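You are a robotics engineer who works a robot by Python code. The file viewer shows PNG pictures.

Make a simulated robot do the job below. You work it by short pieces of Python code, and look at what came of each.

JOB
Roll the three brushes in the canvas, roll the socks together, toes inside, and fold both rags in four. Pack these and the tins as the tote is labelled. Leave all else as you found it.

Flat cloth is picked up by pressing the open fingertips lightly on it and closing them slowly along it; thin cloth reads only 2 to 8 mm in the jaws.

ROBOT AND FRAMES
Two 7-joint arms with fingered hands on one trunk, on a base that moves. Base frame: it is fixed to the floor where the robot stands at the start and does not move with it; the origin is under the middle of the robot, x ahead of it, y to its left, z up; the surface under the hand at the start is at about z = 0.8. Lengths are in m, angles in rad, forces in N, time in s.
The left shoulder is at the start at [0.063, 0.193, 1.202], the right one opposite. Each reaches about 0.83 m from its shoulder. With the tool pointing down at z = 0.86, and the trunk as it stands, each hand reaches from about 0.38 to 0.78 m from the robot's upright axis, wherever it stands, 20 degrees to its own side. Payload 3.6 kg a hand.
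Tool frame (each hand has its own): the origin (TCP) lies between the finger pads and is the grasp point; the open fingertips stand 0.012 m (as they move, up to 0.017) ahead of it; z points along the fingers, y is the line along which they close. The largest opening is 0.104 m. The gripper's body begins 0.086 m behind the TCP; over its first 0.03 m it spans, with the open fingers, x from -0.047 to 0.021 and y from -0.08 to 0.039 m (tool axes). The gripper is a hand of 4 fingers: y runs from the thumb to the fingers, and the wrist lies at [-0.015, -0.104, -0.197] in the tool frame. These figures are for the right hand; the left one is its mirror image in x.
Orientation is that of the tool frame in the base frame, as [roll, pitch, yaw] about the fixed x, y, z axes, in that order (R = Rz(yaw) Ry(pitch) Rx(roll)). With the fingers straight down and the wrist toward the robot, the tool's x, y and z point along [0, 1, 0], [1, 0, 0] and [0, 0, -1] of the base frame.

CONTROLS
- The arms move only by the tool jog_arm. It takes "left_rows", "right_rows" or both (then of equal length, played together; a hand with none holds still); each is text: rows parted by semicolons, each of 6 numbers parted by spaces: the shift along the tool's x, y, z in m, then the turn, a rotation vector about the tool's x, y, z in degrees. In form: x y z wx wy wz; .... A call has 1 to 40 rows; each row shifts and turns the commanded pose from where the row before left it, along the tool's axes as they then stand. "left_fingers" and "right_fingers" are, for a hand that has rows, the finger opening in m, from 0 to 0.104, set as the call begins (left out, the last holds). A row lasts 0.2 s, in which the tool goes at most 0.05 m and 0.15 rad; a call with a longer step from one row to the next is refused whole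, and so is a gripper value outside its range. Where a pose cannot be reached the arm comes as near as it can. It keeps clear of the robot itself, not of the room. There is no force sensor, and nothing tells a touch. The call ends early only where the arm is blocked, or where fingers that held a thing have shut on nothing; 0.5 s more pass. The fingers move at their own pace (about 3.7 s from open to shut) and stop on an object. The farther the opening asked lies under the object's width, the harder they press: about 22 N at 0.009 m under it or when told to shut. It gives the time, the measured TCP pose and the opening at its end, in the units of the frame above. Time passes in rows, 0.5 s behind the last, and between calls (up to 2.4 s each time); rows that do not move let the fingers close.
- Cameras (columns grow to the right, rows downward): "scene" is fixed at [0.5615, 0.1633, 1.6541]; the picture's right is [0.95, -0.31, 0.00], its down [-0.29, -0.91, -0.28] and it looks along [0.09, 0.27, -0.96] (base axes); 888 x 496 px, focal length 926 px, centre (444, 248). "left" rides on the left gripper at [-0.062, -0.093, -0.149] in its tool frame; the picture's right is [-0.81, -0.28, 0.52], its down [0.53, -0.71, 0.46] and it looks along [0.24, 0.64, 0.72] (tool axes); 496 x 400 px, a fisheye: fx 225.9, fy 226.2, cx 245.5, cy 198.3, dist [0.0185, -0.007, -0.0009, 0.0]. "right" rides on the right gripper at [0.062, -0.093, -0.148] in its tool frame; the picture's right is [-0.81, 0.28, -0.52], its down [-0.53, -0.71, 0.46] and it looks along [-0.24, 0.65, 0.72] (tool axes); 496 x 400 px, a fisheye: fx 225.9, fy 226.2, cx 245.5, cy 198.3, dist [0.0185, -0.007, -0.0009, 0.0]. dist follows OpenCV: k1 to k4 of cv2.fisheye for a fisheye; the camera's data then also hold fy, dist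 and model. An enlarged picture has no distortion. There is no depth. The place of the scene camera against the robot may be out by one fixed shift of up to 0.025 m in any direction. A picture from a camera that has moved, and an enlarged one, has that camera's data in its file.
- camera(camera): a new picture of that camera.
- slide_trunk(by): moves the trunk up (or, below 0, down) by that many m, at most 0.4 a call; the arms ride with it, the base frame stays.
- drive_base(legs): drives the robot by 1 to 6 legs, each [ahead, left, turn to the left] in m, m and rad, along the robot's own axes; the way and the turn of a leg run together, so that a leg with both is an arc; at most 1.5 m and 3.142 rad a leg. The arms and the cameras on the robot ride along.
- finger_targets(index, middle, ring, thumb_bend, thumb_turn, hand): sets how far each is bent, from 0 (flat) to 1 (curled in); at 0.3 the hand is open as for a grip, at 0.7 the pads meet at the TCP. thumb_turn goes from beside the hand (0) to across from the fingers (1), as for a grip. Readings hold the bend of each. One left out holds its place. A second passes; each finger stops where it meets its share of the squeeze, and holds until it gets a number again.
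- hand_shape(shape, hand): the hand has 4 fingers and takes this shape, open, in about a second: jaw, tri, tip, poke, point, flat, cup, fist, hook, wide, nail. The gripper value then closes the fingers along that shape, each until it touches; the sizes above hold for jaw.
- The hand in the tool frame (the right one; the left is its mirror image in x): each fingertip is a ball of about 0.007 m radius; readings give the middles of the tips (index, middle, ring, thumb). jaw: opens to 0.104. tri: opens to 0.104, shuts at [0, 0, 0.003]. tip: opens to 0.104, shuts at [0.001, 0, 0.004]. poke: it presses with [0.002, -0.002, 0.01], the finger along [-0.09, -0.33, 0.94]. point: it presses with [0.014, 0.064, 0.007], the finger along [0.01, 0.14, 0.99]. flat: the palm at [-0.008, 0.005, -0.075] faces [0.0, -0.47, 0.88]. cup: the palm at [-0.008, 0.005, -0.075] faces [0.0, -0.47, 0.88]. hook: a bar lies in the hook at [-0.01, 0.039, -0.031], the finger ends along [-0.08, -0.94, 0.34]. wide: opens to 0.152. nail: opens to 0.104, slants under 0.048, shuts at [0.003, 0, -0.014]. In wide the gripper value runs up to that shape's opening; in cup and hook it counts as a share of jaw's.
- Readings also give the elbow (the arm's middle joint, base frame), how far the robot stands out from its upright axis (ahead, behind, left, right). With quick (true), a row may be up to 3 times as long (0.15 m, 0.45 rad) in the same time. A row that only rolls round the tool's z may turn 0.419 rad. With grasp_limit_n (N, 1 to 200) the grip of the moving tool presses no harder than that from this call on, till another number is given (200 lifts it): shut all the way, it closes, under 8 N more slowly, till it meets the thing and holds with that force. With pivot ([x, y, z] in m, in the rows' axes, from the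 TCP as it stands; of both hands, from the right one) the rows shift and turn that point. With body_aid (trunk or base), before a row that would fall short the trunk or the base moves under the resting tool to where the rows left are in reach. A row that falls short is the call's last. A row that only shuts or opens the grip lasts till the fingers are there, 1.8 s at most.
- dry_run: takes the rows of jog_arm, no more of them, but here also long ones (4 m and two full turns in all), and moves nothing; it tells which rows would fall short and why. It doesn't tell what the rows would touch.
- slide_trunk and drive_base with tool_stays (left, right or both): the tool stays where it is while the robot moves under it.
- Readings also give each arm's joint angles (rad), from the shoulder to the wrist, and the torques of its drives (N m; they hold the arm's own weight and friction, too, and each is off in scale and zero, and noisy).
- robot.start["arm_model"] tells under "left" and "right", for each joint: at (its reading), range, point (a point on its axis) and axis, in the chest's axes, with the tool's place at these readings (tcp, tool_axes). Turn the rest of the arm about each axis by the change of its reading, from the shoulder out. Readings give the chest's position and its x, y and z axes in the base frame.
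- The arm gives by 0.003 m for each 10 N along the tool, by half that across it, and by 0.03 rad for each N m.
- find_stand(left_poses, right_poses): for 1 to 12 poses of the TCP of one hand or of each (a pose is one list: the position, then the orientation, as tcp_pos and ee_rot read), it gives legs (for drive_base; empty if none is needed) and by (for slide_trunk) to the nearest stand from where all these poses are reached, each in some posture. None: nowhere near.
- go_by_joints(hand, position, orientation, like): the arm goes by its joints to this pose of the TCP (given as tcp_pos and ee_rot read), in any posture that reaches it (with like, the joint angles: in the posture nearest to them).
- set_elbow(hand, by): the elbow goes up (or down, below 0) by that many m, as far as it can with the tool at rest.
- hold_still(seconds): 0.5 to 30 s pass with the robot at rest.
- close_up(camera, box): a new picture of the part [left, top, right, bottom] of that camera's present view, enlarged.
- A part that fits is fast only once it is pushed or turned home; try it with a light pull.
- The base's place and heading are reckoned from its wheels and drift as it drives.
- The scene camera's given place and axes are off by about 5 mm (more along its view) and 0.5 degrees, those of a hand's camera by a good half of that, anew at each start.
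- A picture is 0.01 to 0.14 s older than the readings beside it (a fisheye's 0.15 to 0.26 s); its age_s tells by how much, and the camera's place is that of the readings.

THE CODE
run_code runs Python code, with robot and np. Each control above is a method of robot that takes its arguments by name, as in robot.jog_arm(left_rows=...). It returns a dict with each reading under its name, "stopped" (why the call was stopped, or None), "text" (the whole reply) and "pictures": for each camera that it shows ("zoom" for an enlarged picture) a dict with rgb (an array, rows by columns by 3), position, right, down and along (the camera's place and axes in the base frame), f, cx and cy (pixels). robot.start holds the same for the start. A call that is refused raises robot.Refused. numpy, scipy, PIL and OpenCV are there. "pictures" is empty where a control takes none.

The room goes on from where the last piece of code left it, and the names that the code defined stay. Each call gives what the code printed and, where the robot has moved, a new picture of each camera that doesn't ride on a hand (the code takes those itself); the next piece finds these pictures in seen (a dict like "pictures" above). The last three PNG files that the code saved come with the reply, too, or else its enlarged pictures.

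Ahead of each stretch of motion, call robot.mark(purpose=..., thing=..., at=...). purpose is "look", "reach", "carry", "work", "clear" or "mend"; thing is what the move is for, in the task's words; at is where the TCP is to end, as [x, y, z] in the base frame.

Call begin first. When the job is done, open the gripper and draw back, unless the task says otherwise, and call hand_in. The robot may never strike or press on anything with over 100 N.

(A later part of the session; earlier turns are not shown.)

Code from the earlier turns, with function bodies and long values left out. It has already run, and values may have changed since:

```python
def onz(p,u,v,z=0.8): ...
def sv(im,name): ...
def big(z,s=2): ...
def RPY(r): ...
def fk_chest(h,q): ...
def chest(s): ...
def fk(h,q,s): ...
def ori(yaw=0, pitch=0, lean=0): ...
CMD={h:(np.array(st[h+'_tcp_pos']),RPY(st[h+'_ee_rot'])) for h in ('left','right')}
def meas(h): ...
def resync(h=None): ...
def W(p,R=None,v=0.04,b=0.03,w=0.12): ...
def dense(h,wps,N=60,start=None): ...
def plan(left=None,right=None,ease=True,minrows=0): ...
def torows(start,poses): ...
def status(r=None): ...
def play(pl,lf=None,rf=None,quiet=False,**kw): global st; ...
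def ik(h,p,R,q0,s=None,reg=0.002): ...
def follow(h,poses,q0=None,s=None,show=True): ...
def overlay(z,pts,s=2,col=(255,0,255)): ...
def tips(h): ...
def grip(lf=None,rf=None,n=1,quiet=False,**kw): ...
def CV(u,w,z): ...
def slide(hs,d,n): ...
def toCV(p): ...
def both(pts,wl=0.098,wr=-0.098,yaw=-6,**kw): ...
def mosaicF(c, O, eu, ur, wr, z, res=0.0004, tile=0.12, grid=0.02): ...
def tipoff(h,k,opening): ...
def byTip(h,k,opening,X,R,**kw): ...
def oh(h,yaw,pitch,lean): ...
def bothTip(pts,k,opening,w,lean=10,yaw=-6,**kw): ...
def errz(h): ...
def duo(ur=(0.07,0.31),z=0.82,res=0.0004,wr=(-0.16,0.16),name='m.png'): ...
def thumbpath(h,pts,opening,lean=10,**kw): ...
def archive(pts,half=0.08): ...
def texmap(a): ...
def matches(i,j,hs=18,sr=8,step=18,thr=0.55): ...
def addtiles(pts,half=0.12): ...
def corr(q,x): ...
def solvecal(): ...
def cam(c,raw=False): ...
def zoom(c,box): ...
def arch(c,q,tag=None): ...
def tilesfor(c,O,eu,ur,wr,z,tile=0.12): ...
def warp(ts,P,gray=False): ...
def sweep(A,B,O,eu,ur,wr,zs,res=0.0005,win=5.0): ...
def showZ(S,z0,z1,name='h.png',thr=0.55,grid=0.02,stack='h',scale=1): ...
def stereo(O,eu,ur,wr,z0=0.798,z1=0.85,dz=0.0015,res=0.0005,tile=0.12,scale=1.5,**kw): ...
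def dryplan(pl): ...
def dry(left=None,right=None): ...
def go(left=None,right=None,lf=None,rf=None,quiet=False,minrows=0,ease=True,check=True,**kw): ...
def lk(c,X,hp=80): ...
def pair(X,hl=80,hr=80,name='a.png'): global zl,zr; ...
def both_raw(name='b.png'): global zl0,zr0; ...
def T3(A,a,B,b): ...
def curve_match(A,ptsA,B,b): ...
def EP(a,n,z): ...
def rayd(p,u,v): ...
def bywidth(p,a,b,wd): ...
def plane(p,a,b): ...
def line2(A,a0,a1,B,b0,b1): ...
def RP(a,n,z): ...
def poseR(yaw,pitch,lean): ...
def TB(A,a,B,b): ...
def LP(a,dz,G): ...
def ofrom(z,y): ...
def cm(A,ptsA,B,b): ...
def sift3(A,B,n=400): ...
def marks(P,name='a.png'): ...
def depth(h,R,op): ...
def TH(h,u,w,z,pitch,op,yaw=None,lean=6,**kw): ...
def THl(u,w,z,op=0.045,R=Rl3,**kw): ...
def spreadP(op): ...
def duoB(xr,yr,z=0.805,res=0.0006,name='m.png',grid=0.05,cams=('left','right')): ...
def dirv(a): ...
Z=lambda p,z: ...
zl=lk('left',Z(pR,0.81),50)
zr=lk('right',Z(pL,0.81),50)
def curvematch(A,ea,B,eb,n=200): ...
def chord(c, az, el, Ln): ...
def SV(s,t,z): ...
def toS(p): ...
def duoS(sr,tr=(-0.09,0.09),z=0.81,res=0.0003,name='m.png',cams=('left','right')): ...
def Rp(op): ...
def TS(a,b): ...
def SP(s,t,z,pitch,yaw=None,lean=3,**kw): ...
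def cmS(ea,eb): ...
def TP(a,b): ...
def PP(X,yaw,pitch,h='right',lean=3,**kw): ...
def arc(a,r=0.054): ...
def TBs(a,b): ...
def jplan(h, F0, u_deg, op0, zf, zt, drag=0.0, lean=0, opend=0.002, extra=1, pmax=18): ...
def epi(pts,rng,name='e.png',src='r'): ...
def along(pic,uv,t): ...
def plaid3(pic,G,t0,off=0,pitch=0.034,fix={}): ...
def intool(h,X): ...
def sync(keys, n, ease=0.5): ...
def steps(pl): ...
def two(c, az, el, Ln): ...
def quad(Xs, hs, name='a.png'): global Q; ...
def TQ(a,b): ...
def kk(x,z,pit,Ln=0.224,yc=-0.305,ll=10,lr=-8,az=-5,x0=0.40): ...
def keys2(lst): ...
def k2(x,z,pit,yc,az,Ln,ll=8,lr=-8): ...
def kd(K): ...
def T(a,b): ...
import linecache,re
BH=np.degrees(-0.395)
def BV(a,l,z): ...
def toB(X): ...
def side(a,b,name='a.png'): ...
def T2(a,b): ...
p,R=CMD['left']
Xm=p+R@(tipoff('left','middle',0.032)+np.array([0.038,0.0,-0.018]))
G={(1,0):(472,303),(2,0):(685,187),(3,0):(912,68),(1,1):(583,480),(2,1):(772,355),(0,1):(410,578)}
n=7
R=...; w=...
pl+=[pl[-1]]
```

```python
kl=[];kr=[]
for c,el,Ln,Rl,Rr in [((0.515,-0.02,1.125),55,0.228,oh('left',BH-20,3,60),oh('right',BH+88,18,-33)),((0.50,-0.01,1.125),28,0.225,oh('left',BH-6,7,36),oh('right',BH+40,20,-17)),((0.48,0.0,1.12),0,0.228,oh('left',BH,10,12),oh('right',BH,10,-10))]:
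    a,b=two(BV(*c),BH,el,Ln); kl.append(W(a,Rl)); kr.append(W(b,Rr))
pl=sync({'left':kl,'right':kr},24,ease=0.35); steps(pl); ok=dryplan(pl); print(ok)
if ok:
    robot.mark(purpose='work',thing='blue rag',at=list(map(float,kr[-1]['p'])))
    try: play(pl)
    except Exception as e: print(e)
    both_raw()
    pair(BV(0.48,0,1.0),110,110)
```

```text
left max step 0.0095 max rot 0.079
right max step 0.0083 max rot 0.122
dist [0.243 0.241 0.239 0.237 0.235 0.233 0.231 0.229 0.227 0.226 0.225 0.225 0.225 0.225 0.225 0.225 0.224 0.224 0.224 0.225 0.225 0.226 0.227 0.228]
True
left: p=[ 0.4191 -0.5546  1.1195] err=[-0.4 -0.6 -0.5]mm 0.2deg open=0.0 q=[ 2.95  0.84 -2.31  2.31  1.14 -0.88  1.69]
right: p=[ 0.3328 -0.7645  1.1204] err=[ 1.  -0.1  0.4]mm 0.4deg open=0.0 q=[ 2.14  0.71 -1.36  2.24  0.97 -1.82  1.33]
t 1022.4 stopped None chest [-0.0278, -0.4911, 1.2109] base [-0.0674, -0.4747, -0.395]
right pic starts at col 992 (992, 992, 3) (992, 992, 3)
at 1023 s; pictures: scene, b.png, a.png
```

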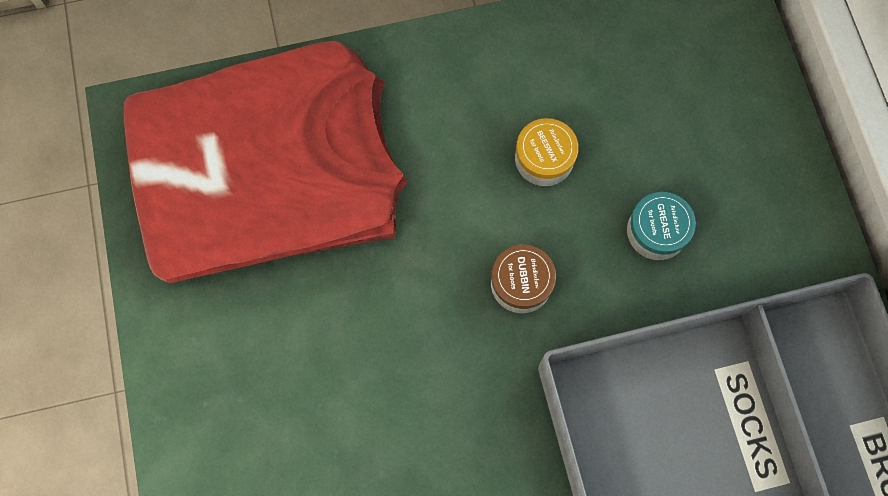

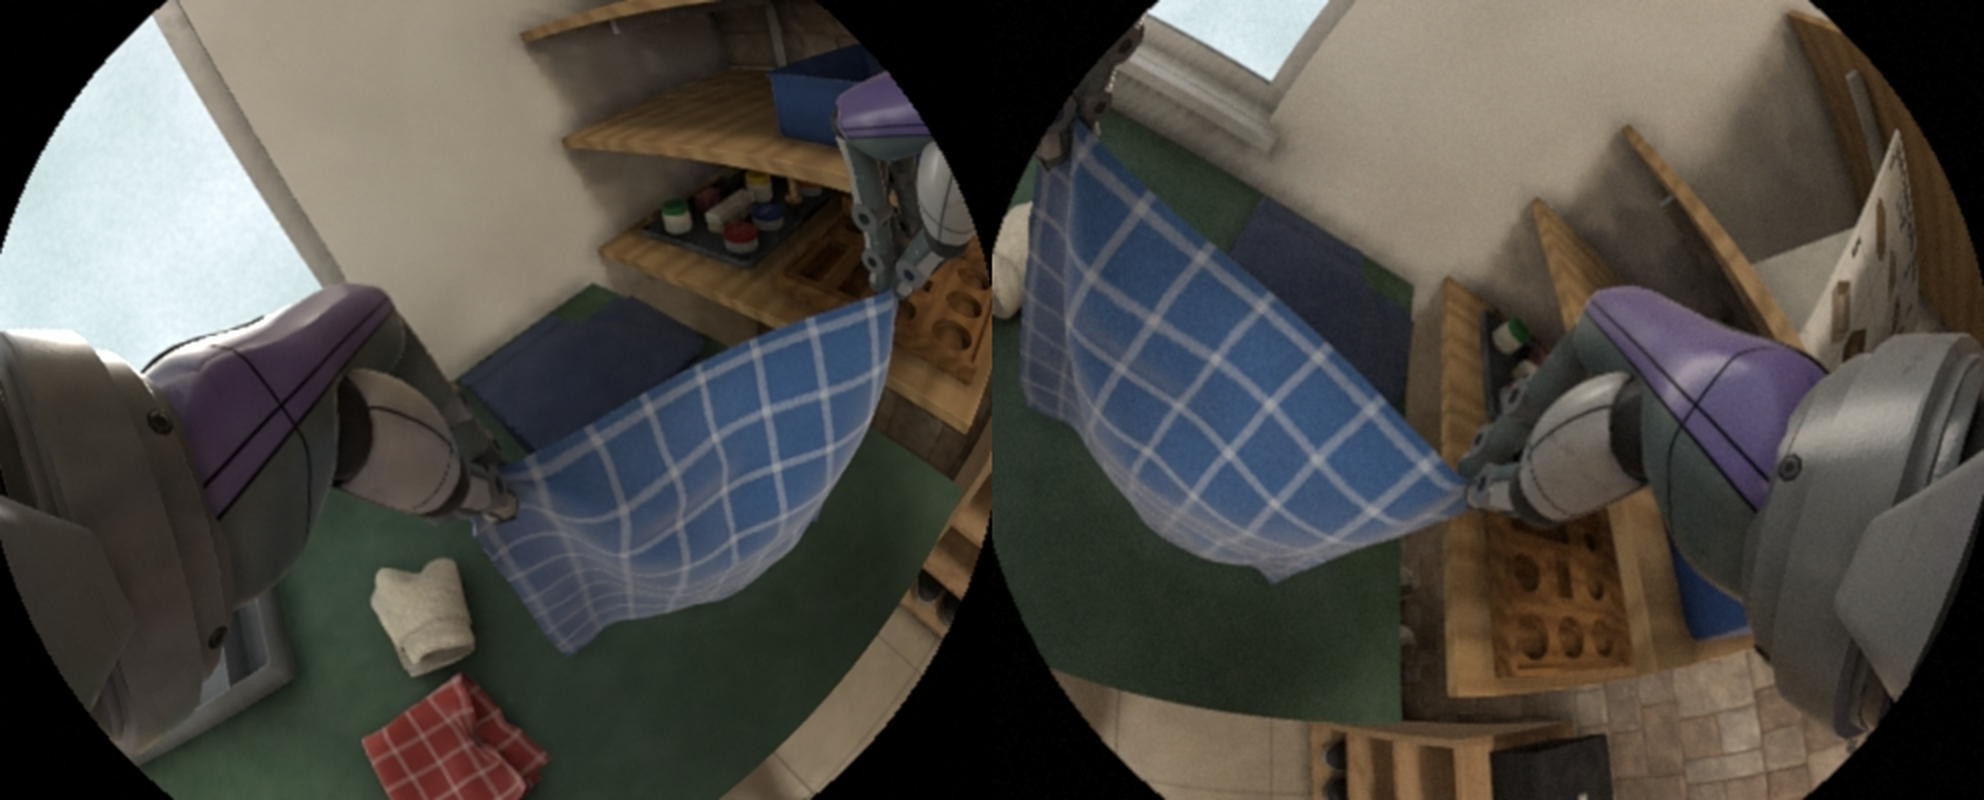

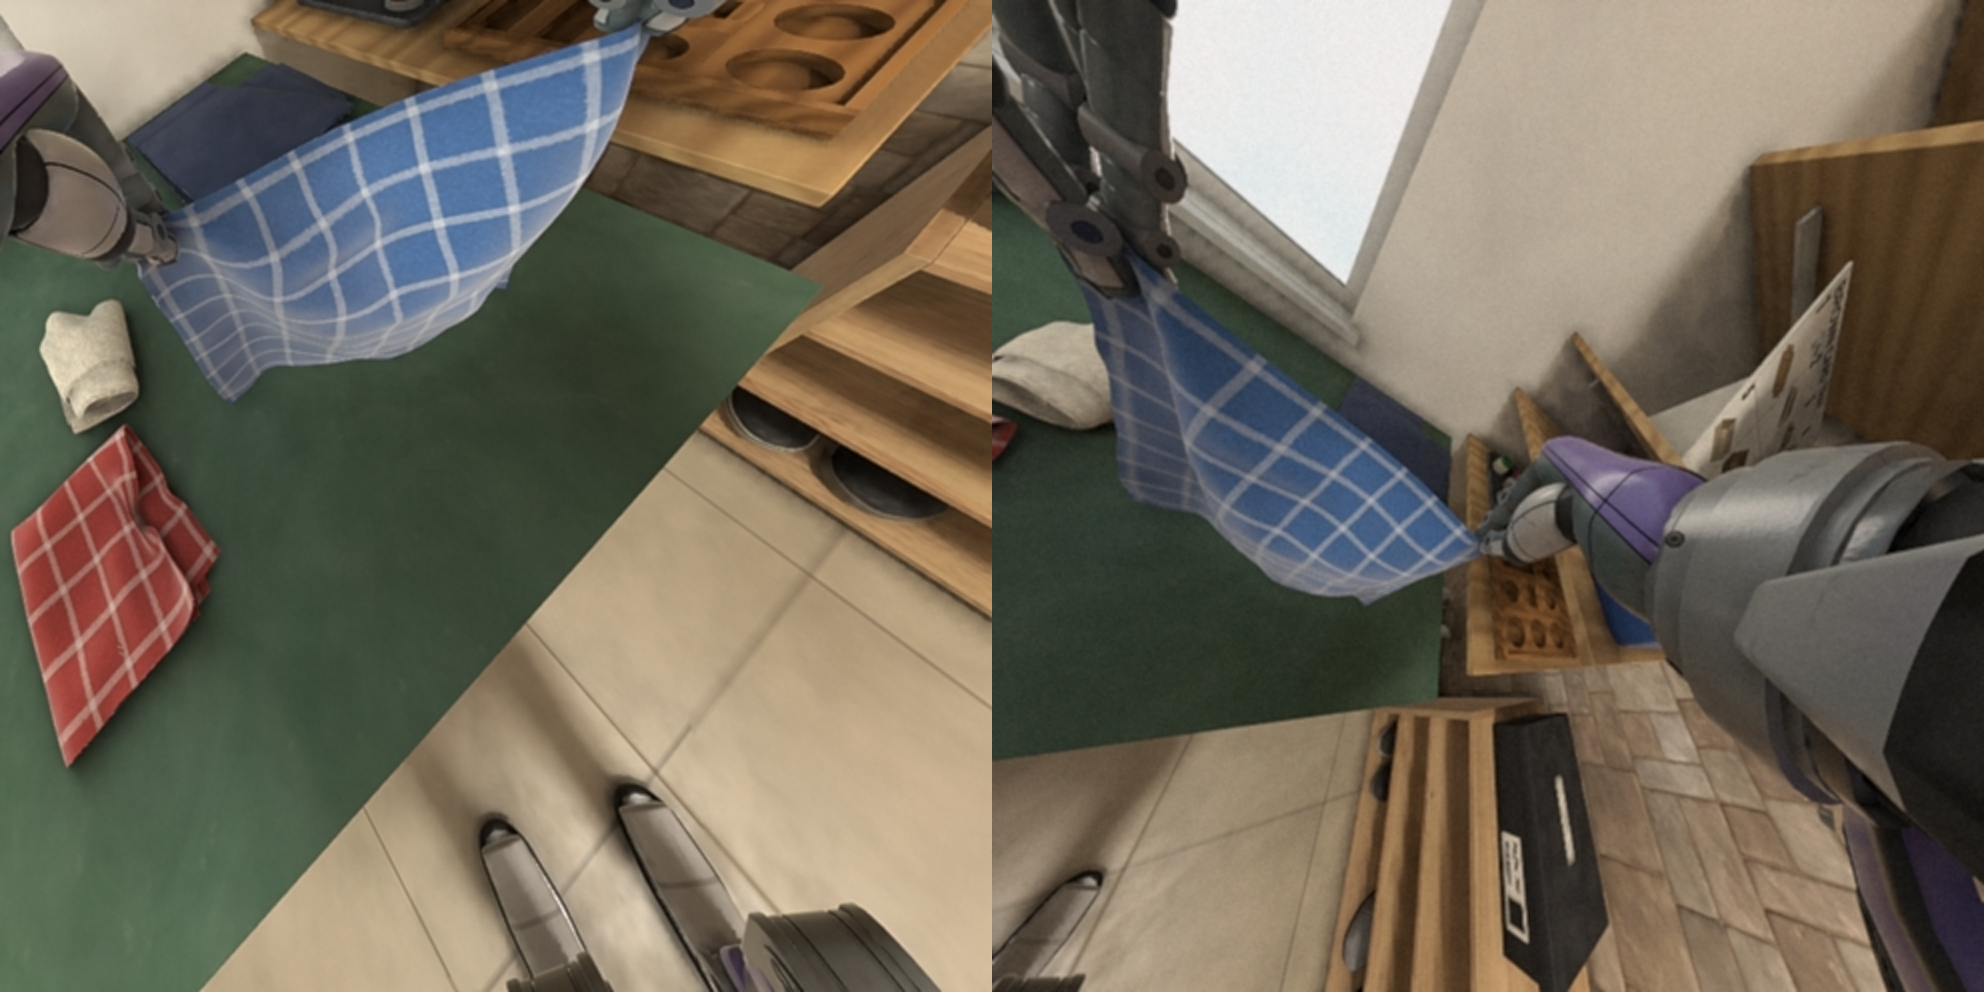

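```python
for a,b in [((246,193),(1252,370)),((297,165),(1317,415)),((350,138),(1365,450)),((415,112),(1402,478)),((492,85),(1432,503)),((592,52),(1458,525)),((232,404),(1136,502)),((507,288),(1367,604)),((265,370),(1195,508)),((390,358),(1265,575))]:
    X,e=TBs(a,b); print(a,toB(X),round(max(e)*1000,1))
print(toB(meas('left')[0]),toB(meas('right')[0]))
zl_=lk('left',BV(0.48,-0.11,1.115),25); zr_=lk('right',BV(0.48,0.11,1.115),25)
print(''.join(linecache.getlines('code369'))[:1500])
```

```text
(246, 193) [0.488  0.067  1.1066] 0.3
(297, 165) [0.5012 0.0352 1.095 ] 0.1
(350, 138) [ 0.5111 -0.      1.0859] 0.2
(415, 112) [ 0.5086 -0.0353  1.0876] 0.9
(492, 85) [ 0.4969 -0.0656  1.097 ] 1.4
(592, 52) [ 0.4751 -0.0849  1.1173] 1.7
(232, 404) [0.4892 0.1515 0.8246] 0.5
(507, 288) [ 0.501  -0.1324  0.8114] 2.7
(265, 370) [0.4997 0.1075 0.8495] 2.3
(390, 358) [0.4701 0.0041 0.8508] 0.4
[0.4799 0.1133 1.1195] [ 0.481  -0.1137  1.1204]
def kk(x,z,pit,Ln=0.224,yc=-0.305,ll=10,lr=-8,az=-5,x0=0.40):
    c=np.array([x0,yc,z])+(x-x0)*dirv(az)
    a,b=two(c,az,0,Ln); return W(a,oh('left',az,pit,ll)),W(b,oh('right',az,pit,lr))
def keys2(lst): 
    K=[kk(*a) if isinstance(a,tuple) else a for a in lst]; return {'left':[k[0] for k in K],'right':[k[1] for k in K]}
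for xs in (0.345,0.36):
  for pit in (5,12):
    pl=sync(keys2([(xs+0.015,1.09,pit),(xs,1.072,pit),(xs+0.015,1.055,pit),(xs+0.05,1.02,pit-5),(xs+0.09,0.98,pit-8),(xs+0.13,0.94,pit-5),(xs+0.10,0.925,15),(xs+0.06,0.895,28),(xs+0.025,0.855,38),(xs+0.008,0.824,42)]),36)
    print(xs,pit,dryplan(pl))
at 1023 s; pictures: 3779_zoom.png, 3781_zoom.png
```

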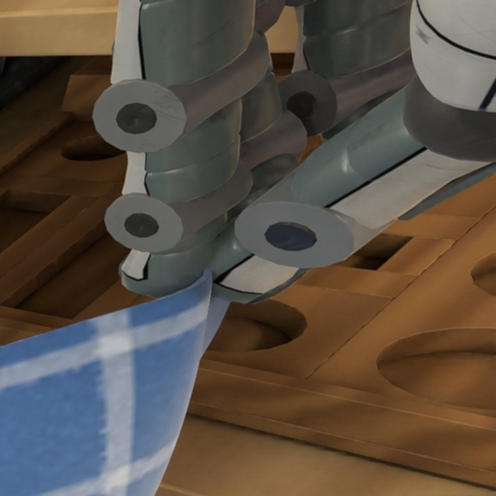

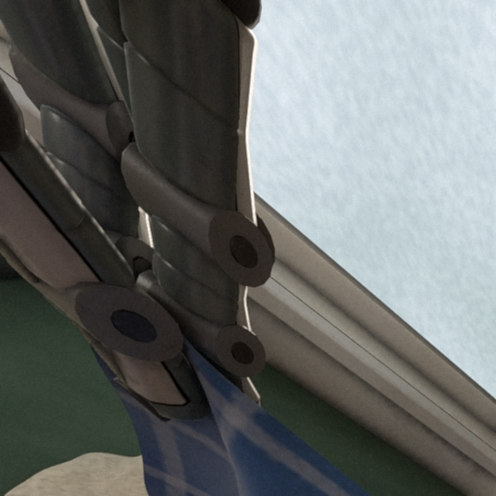

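```python
def kb(a,z,pit,Ln=0.249,l=0.0,ds=0.007,th=90,ll=8,lr=-8):
    # ds: the right pinch is nearer the top edge; th: direction (deg from ahead, upward) in which the cloth runs out to the hands
    d=np.array([np.cos(np.radians(th)),np.sin(np.radians(th))])*ds
    return W(BV(a-d[0],l+Ln/2,z-d[1]),oh('left',BH,pit,ll)),W(BV(a+d[0],l-Ln/2,z+d[1]),oh('right',BH,pit,lr))
K=[kb(0.458,1.118,12,0.243),kb(0.445,1.104,12),kb(0.456,1.086,9),kb(0.485,1.06,4,th=80),kb(0.525,1.025,0,th=75),kb(0.562,0.985,-3,th=80),kb(0.585,0.952,4)]
pl=sync(kd(K),26,ease=0.3); steps(pl); ok=dryplan(pl); print(ok)
if ok:
    robot.mark(purpose='work',thing='blue rag, first fold',at=list(map(float,pl['right'][-1][0])))
    try: play(pl)
    except Exception as e: print(e)
    both_raw()
    pair(BV(0.52,0,0.82),105,105)
```

```text
left max step 0.0167 max rot 0.029
right max step 0.017 max rot 0.029
dist [0.232 0.235 0.239 0.242 0.245 0.247 0.249 0.249 0.249 0.249 0.249 0.249 0.249 0.249 0.249 0.249 0.249 0.249 0.249 0.249 0.249 0.249 0.249 0.249
 0.249 0.249]
True
left: p=[ 0.5206 -0.5859  0.9458] err=[ 0.1 -1.2  0.8]mm 0.3deg open=0.0 q=[ 2.21  0.74 -2.07  1.83  0.86 -0.82  1.51]
right: p=[ 0.4253 -0.8145  0.9594] err=[0.7 0.  0.4]mm 0.3deg open=0.0 q=[ 1.84  0.66 -1.52  1.81  0.72 -1.38  1.18]
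t 1029.0 stopped None chest [-0.0278, -0.4912, 1.211] base [-0.0673, -0.4747, -0.395]
right pic starts at col 992 (992, 992, 3) (992, 992, 3)
at 1030 s; pictures: scene, b.png, a.png
```

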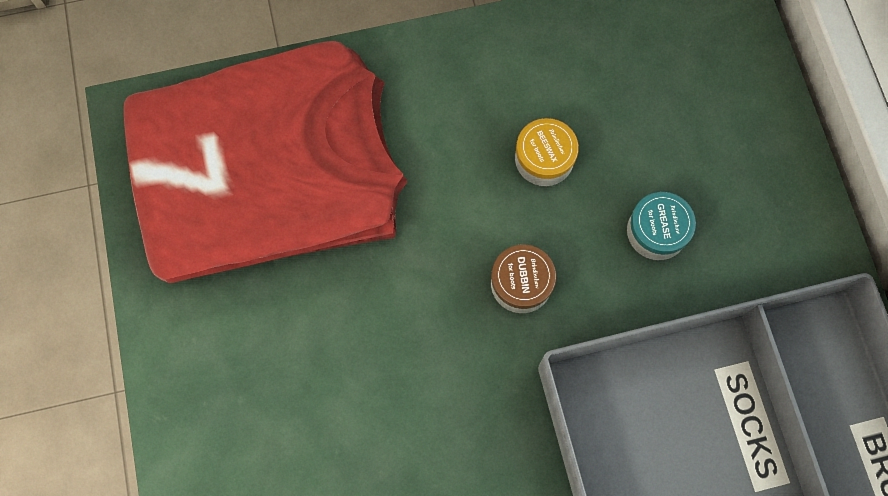

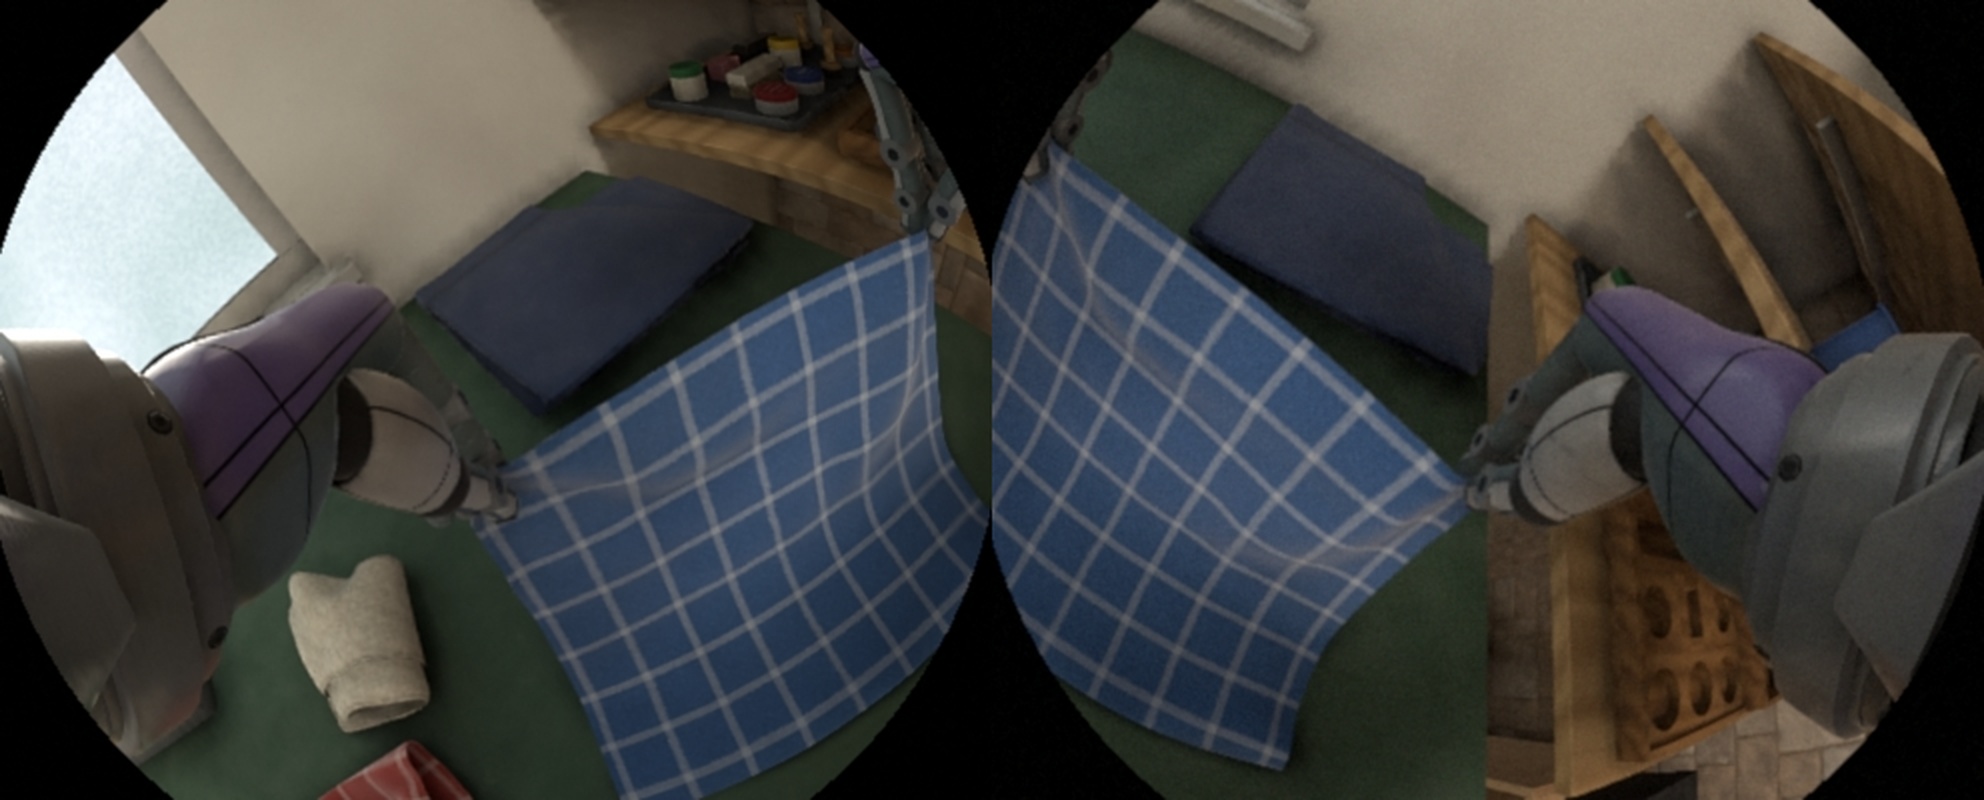

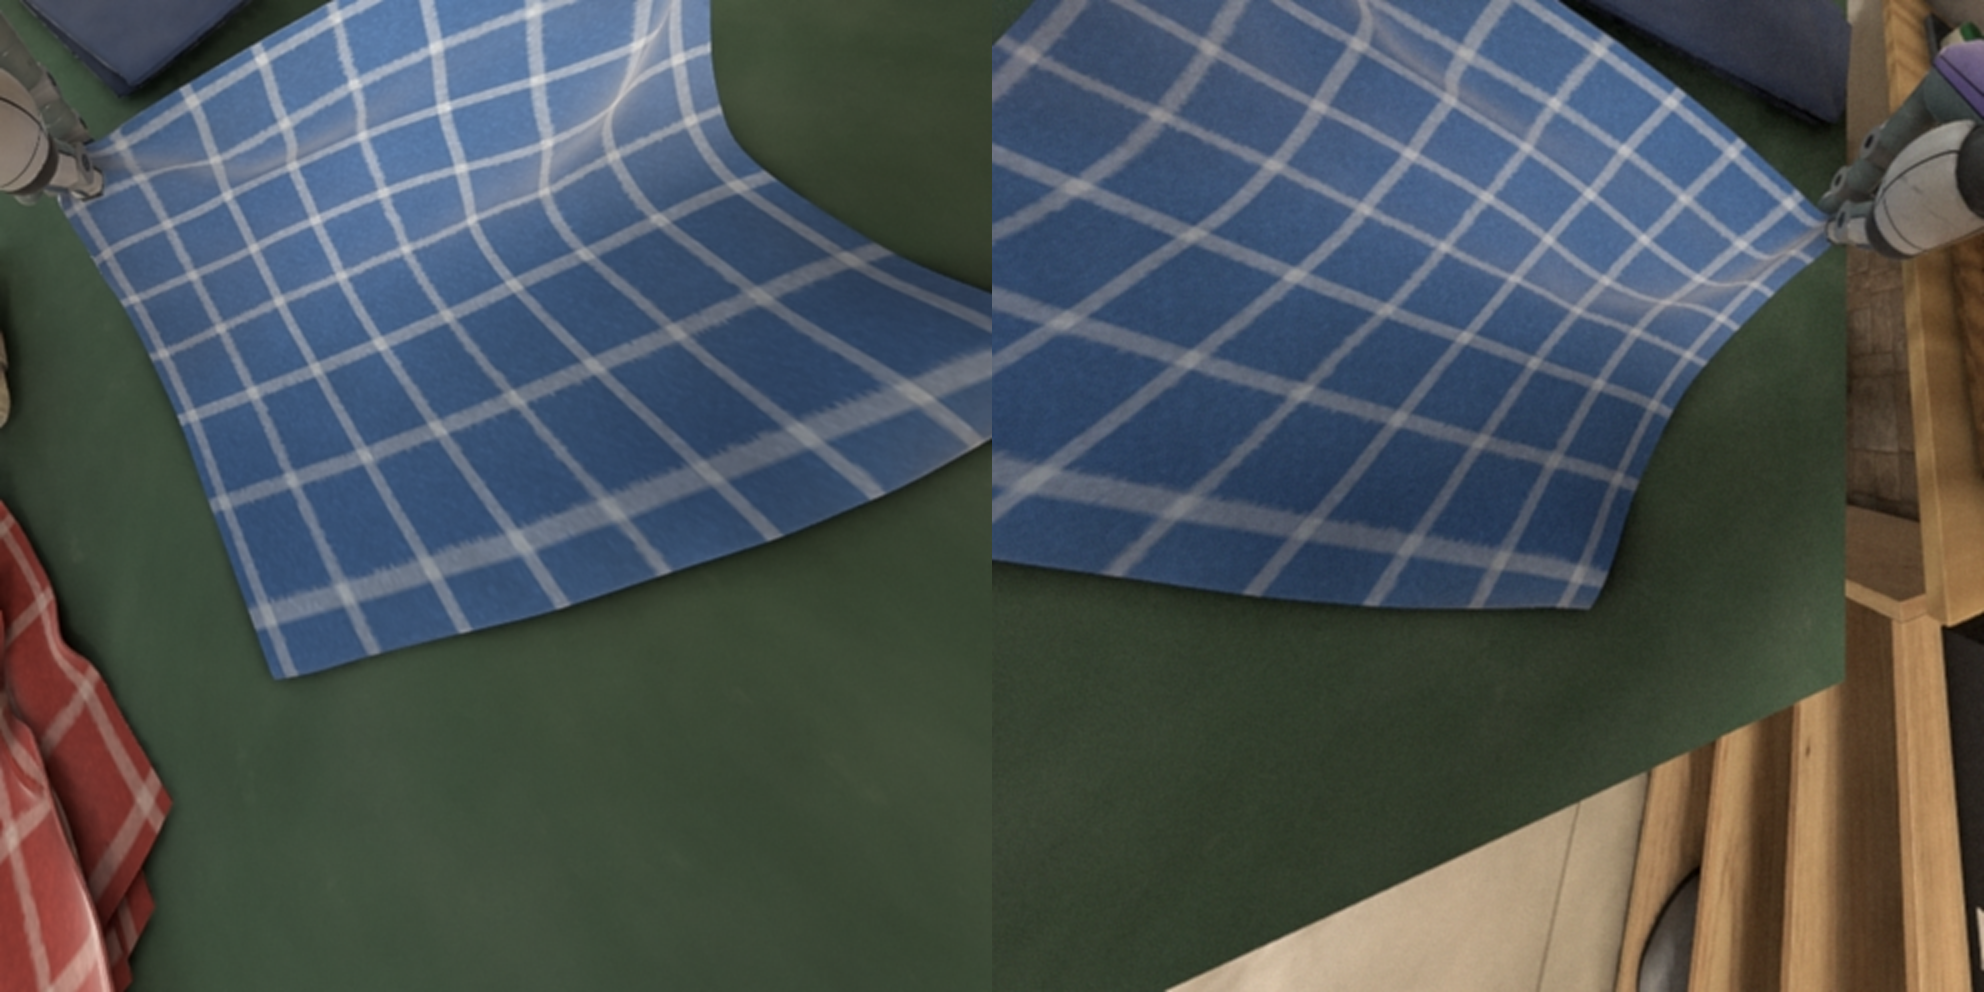

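```python
for uv in [(275,680),(264,614),(223,503),(190,415),(160,353),(132,298),(347,597),(430,570),(517,541),(610,508),(668,573),(880,497)]: print('L',uv,toB(onz(zl,uv[0]/2,uv[1]/2,0.803)))
for uv in [(1592,609),(1587,577),(1620,480),(1655,407),(1690,358),(1503,563),(1408,547),(1302,525),(1180,502),(1375,605),(1115,575)]: print('R',uv,toB(onz(zr,(uv[0]-992)/2,uv[1]/2,0.803)))
for a,b in [((190,100),(1490,-8)),((345,15),(1605,45)),((380,345),(1195,235)),((340,278),(1262,170)),((318,215),(1318,105)),((297,160),(1365,35))]:
    X,e=TBs(a,b); print(a,toB(X),round(max(e)*1000,1))
zl_=lk('left',BV(0.585,-0.12,0.95),22); zr_=lk('right',BV(0.585,0.12,0.94),22)
```

```text
L (275, 680) [0.4182 0.1483 0.803 ]
L (264, 614) [0.4344 0.1435 0.803 ]
L (223, 503) [0.469  0.1442 0.803 ]
L (190, 415) [0.5039 0.1451 0.803 ]
L (160, 353) [0.5351 0.1498 0.803 ]
L (132, 298) [0.5687 0.1556 0.803 ]
L (347, 597) [0.4323 0.1083 0.803 ]
L (430, 570) [0.4327 0.0736 0.803 ]
L (517, 541) [0.4333 0.0389 0.803 ]
L (610, 508) [0.4343 0.0034 0.803 ]
L (668, 573) [0.4173 0.0019 0.803 ]
L (880, 497) [ 0.4203 -0.0675  0.803 ]
R (1592, 609) [ 0.4307 -0.1505  0.803 ]
R (1587, 577) [ 0.4399 -0.1414  0.803 ]
R (1620, 480) [ 0.4752 -0.1347  0.803 ]
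R (1655, 407) [ 0.5096 -0.1342  0.803 ]
R (1690, 358) [ 0.54   -0.1409  0.803 ]
R (1503, 563) [ 0.4381 -0.1027  0.803 ]
R (1408, 547) [ 0.4365 -0.0653  0.803 ]
R (1302, 525) [ 0.4359 -0.0288  0.803 ]
R (1180, 502) [0.4348 0.0062 0.803 ]
R (1375, 605) [ 0.4207 -0.0679  0.803 ]
R (1115, 575) [0.4174 0.0036 0.803 ]
(190, 100) [0.6267 0.0655 0.8871] 0.8
(345, 15) [ 0.5944 -0.0006  0.9436] 2.4
(380, 345) [0.4982 0.05   0.8669] 0.0
(340, 278) [0.5201 0.0504 0.8811] 1.1
(318, 215) [0.5378 0.0478 0.9068] 0.8
(297, 160) [0.5524 0.0469 0.9321] 1.1
at 1030 s; pictures: 3792_zoom.png, 3794_zoom.png
```

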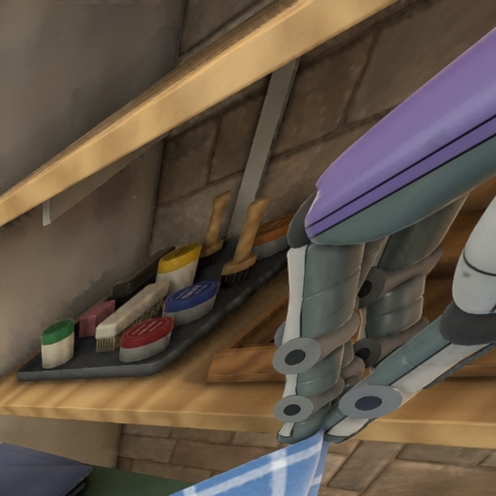

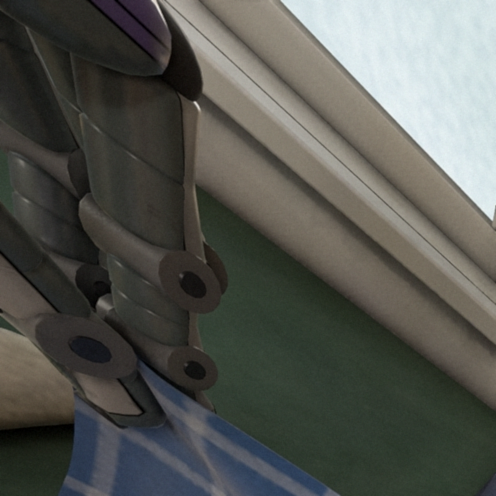

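```python
prev=None
for a,b in [((610,508),(1180,502)),((520,400),(1302,395)),((452,318),(1385,310)),((405,250),(1440,250)),((385,195),(1490,190)),((362,138),(1520,145)),((357,85),(1555,105)),((345,15),(1605,45))]:
    X,e=TBs(a,b); print(a,toB(X),round(max(e)*1000,1),None if prev is None else round(np.linalg.norm(X-prev),4)); prev=X
zA=lk('left',BV(0.57,0.12,0.90),70); zB=lk('right',BV(0.57,-0.12,0.91),70); side(zA,zB)
```

```text
(610, 508) [0.4356 0.0051 0.8095] 0.2 None
(520, 400) [0.4687 0.0041 0.8025] 0.2 0.0339
(452, 318) [0.503  0.0056 0.8054] 0.8 0.0344
(405, 250) [0.5324 0.0062 0.8187] 0.5 0.0323
(385, 195) [0.554  0.0053 0.8508] 2.7 0.0387
(362, 138) [0.5703 0.0055 0.8799] 0.6 0.0333
(357, 85) [0.5804 0.0021 0.9097] 0.7 0.0316
(345, 15) [ 0.5944 -0.0006  0.9436] 2.4 0.0368
at 1030 s; pictures: a.png
```

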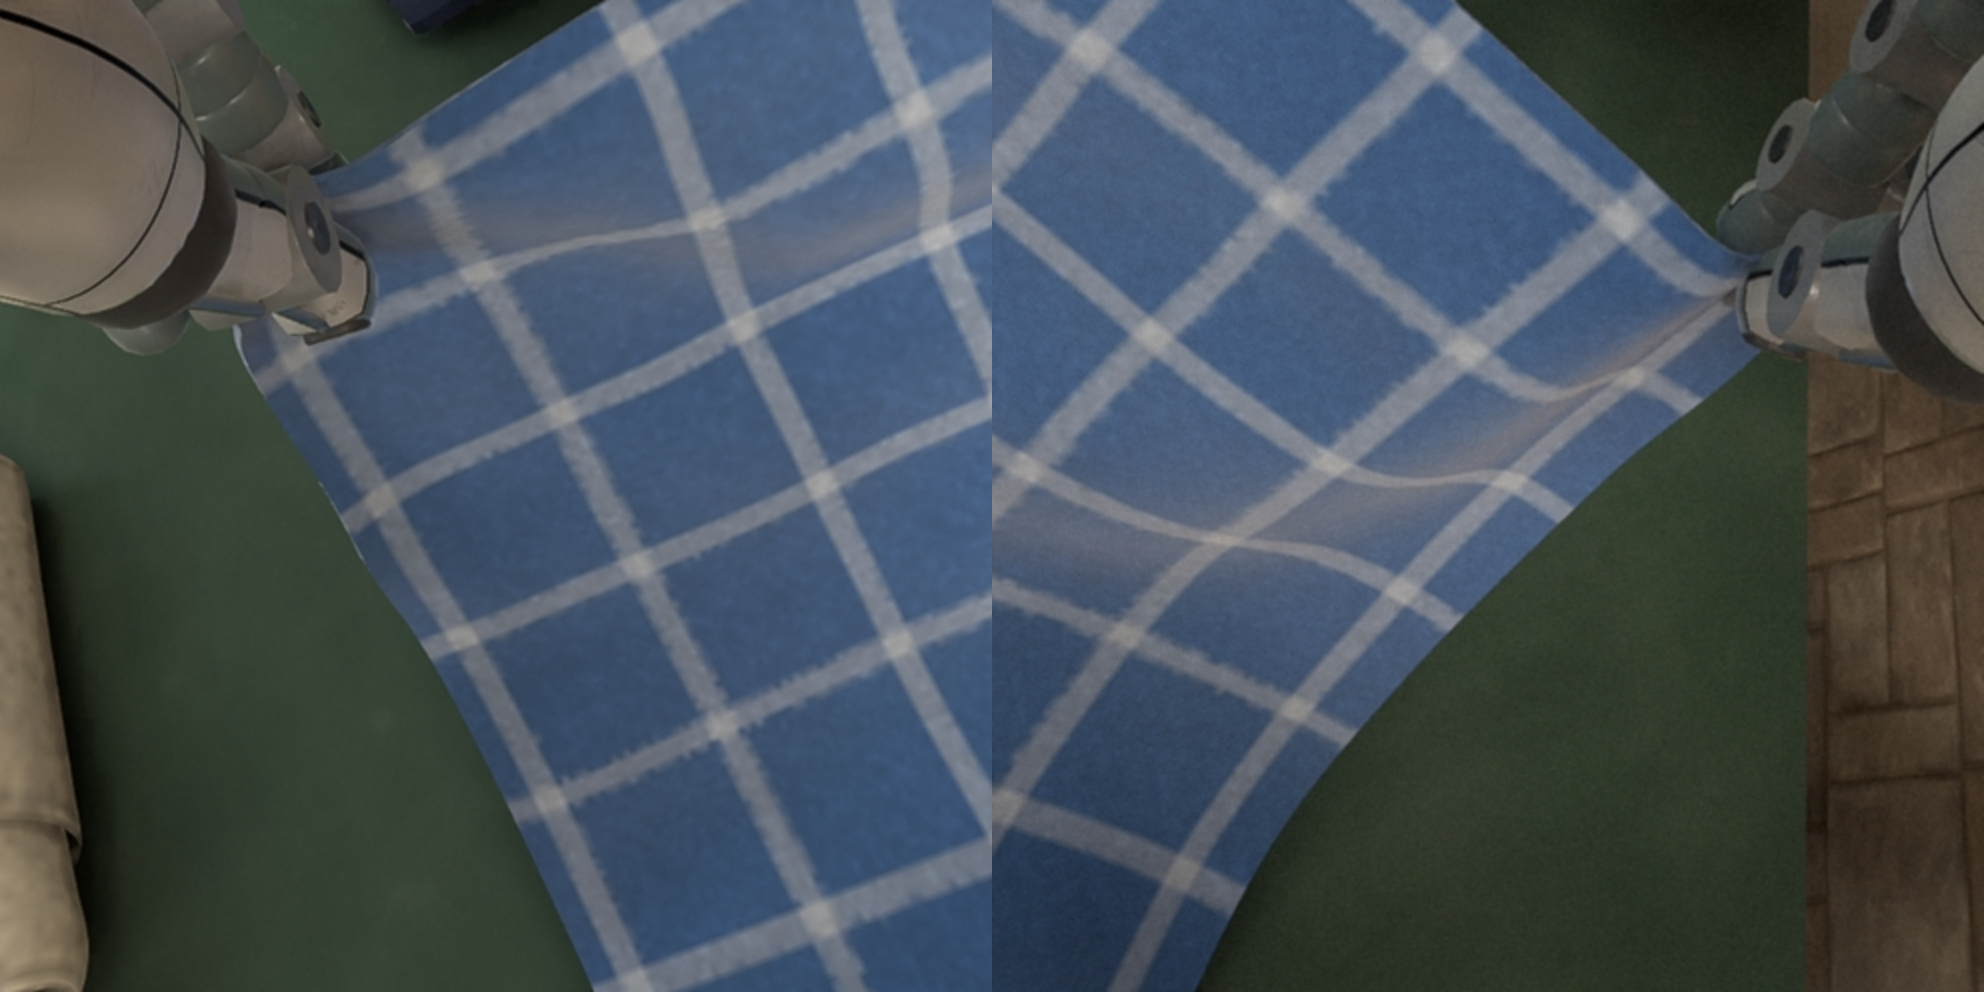

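```python
K=[kb(0.596,0.98,-2,th=70),kb(0.612,1.005,-6,th=65)]
pl=sync(kd(K),9,ease=0.5); ok=dryplan(pl); print(ok)
if ok:
    robot.mark(purpose='mend',thing='blue rag, tucked hem',at=list(map(float,pl['right'][-1][0])))
    try: play(pl)
    except Exception as e: print(e)
    pair(BV(0.50,0,0.81),85,85)
```

```text
True
left: p=[ 0.5427 -0.5954  0.999 ] err=[ 0.  -1.4  0.3]mm 0.3deg open=0.0 q=[ 2.32  0.64 -2.03  1.58  1.4  -0.88  1.1 ]
right: p=[ 0.4528 -0.8262  1.0118] err=[ 0.5 -0.1  0.5]mm 0.3deg open=0.0 q=[ 1.96  0.54 -1.45  1.5   1.02 -1.44  0.91]
t 1032.0 stopped None chest [-0.0278, -0.4911, 1.2112] base [-0.0674, -0.4747, -0.395]
right pic starts at col 992 (992, 992, 3) (992, 992, 3)
at 1032 s; pictures: scene, a.png
```

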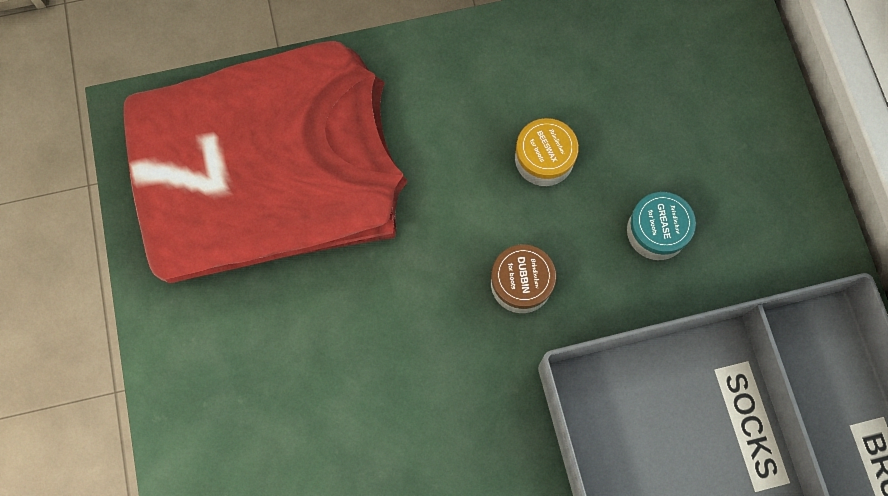

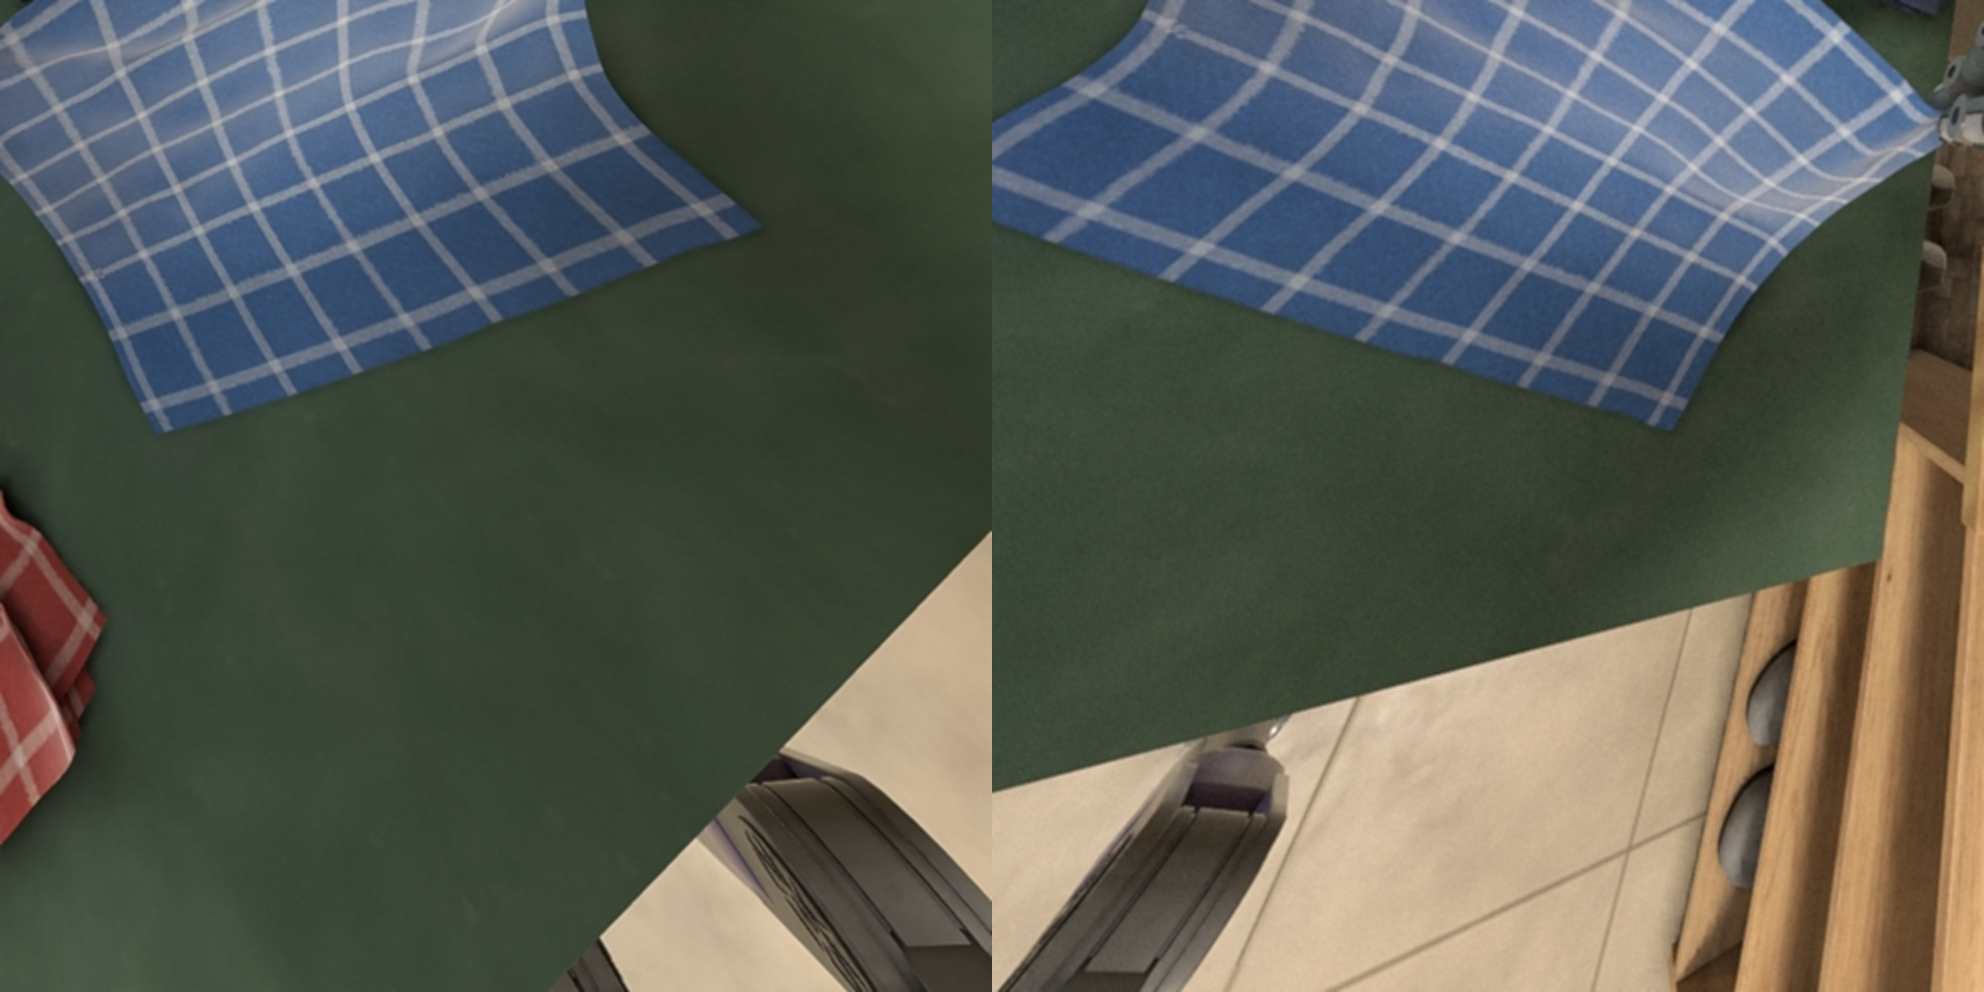

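```python
print(toB(onz(zl,160/2,433/2,0.802)),toB(onz(zl,762/2,228/2,0.802)),toB(onz(zl,425/2,350/2,0.802)))
print(toB(onz(zr,(1673-992)/2,431/2,0.802)),toB(onz(zr,(1360-992)/2,342/2,0.802)))
for a,b in [((405,323),(1385,320)),((350,243),(1452,243)),((315,185),(1517,178)),((720,207),(1673,405)),((213,392),(1090,212))]:
    X,e=TBs(a,b); print(toB(X),round(max(e)*1000,1))
zA=lk('left',BV(0.58,0.0,0.93),130); zB=lk('right',BV(0.58,0.0,0.93),130); side(zA,zB)
```

```text
[0.4529 0.1431 0.802 ] [ 0.4522 -0.1454  0.802 ] [0.4502 0.0052 0.802 ]
[ 0.4525 -0.1491  0.802 ] [0.4497 0.0023 0.802 ]
[0.4575 0.0027 0.7883] 1.2
[0.4957 0.0041 0.7974] 2.2
[0.5292 0.0027 0.8024] 1.0
[ 0.4622 -0.1423  0.7986] 0.2
[0.4603 0.1086 0.7947] 0.7
at 1032 s; pictures: a.png
```

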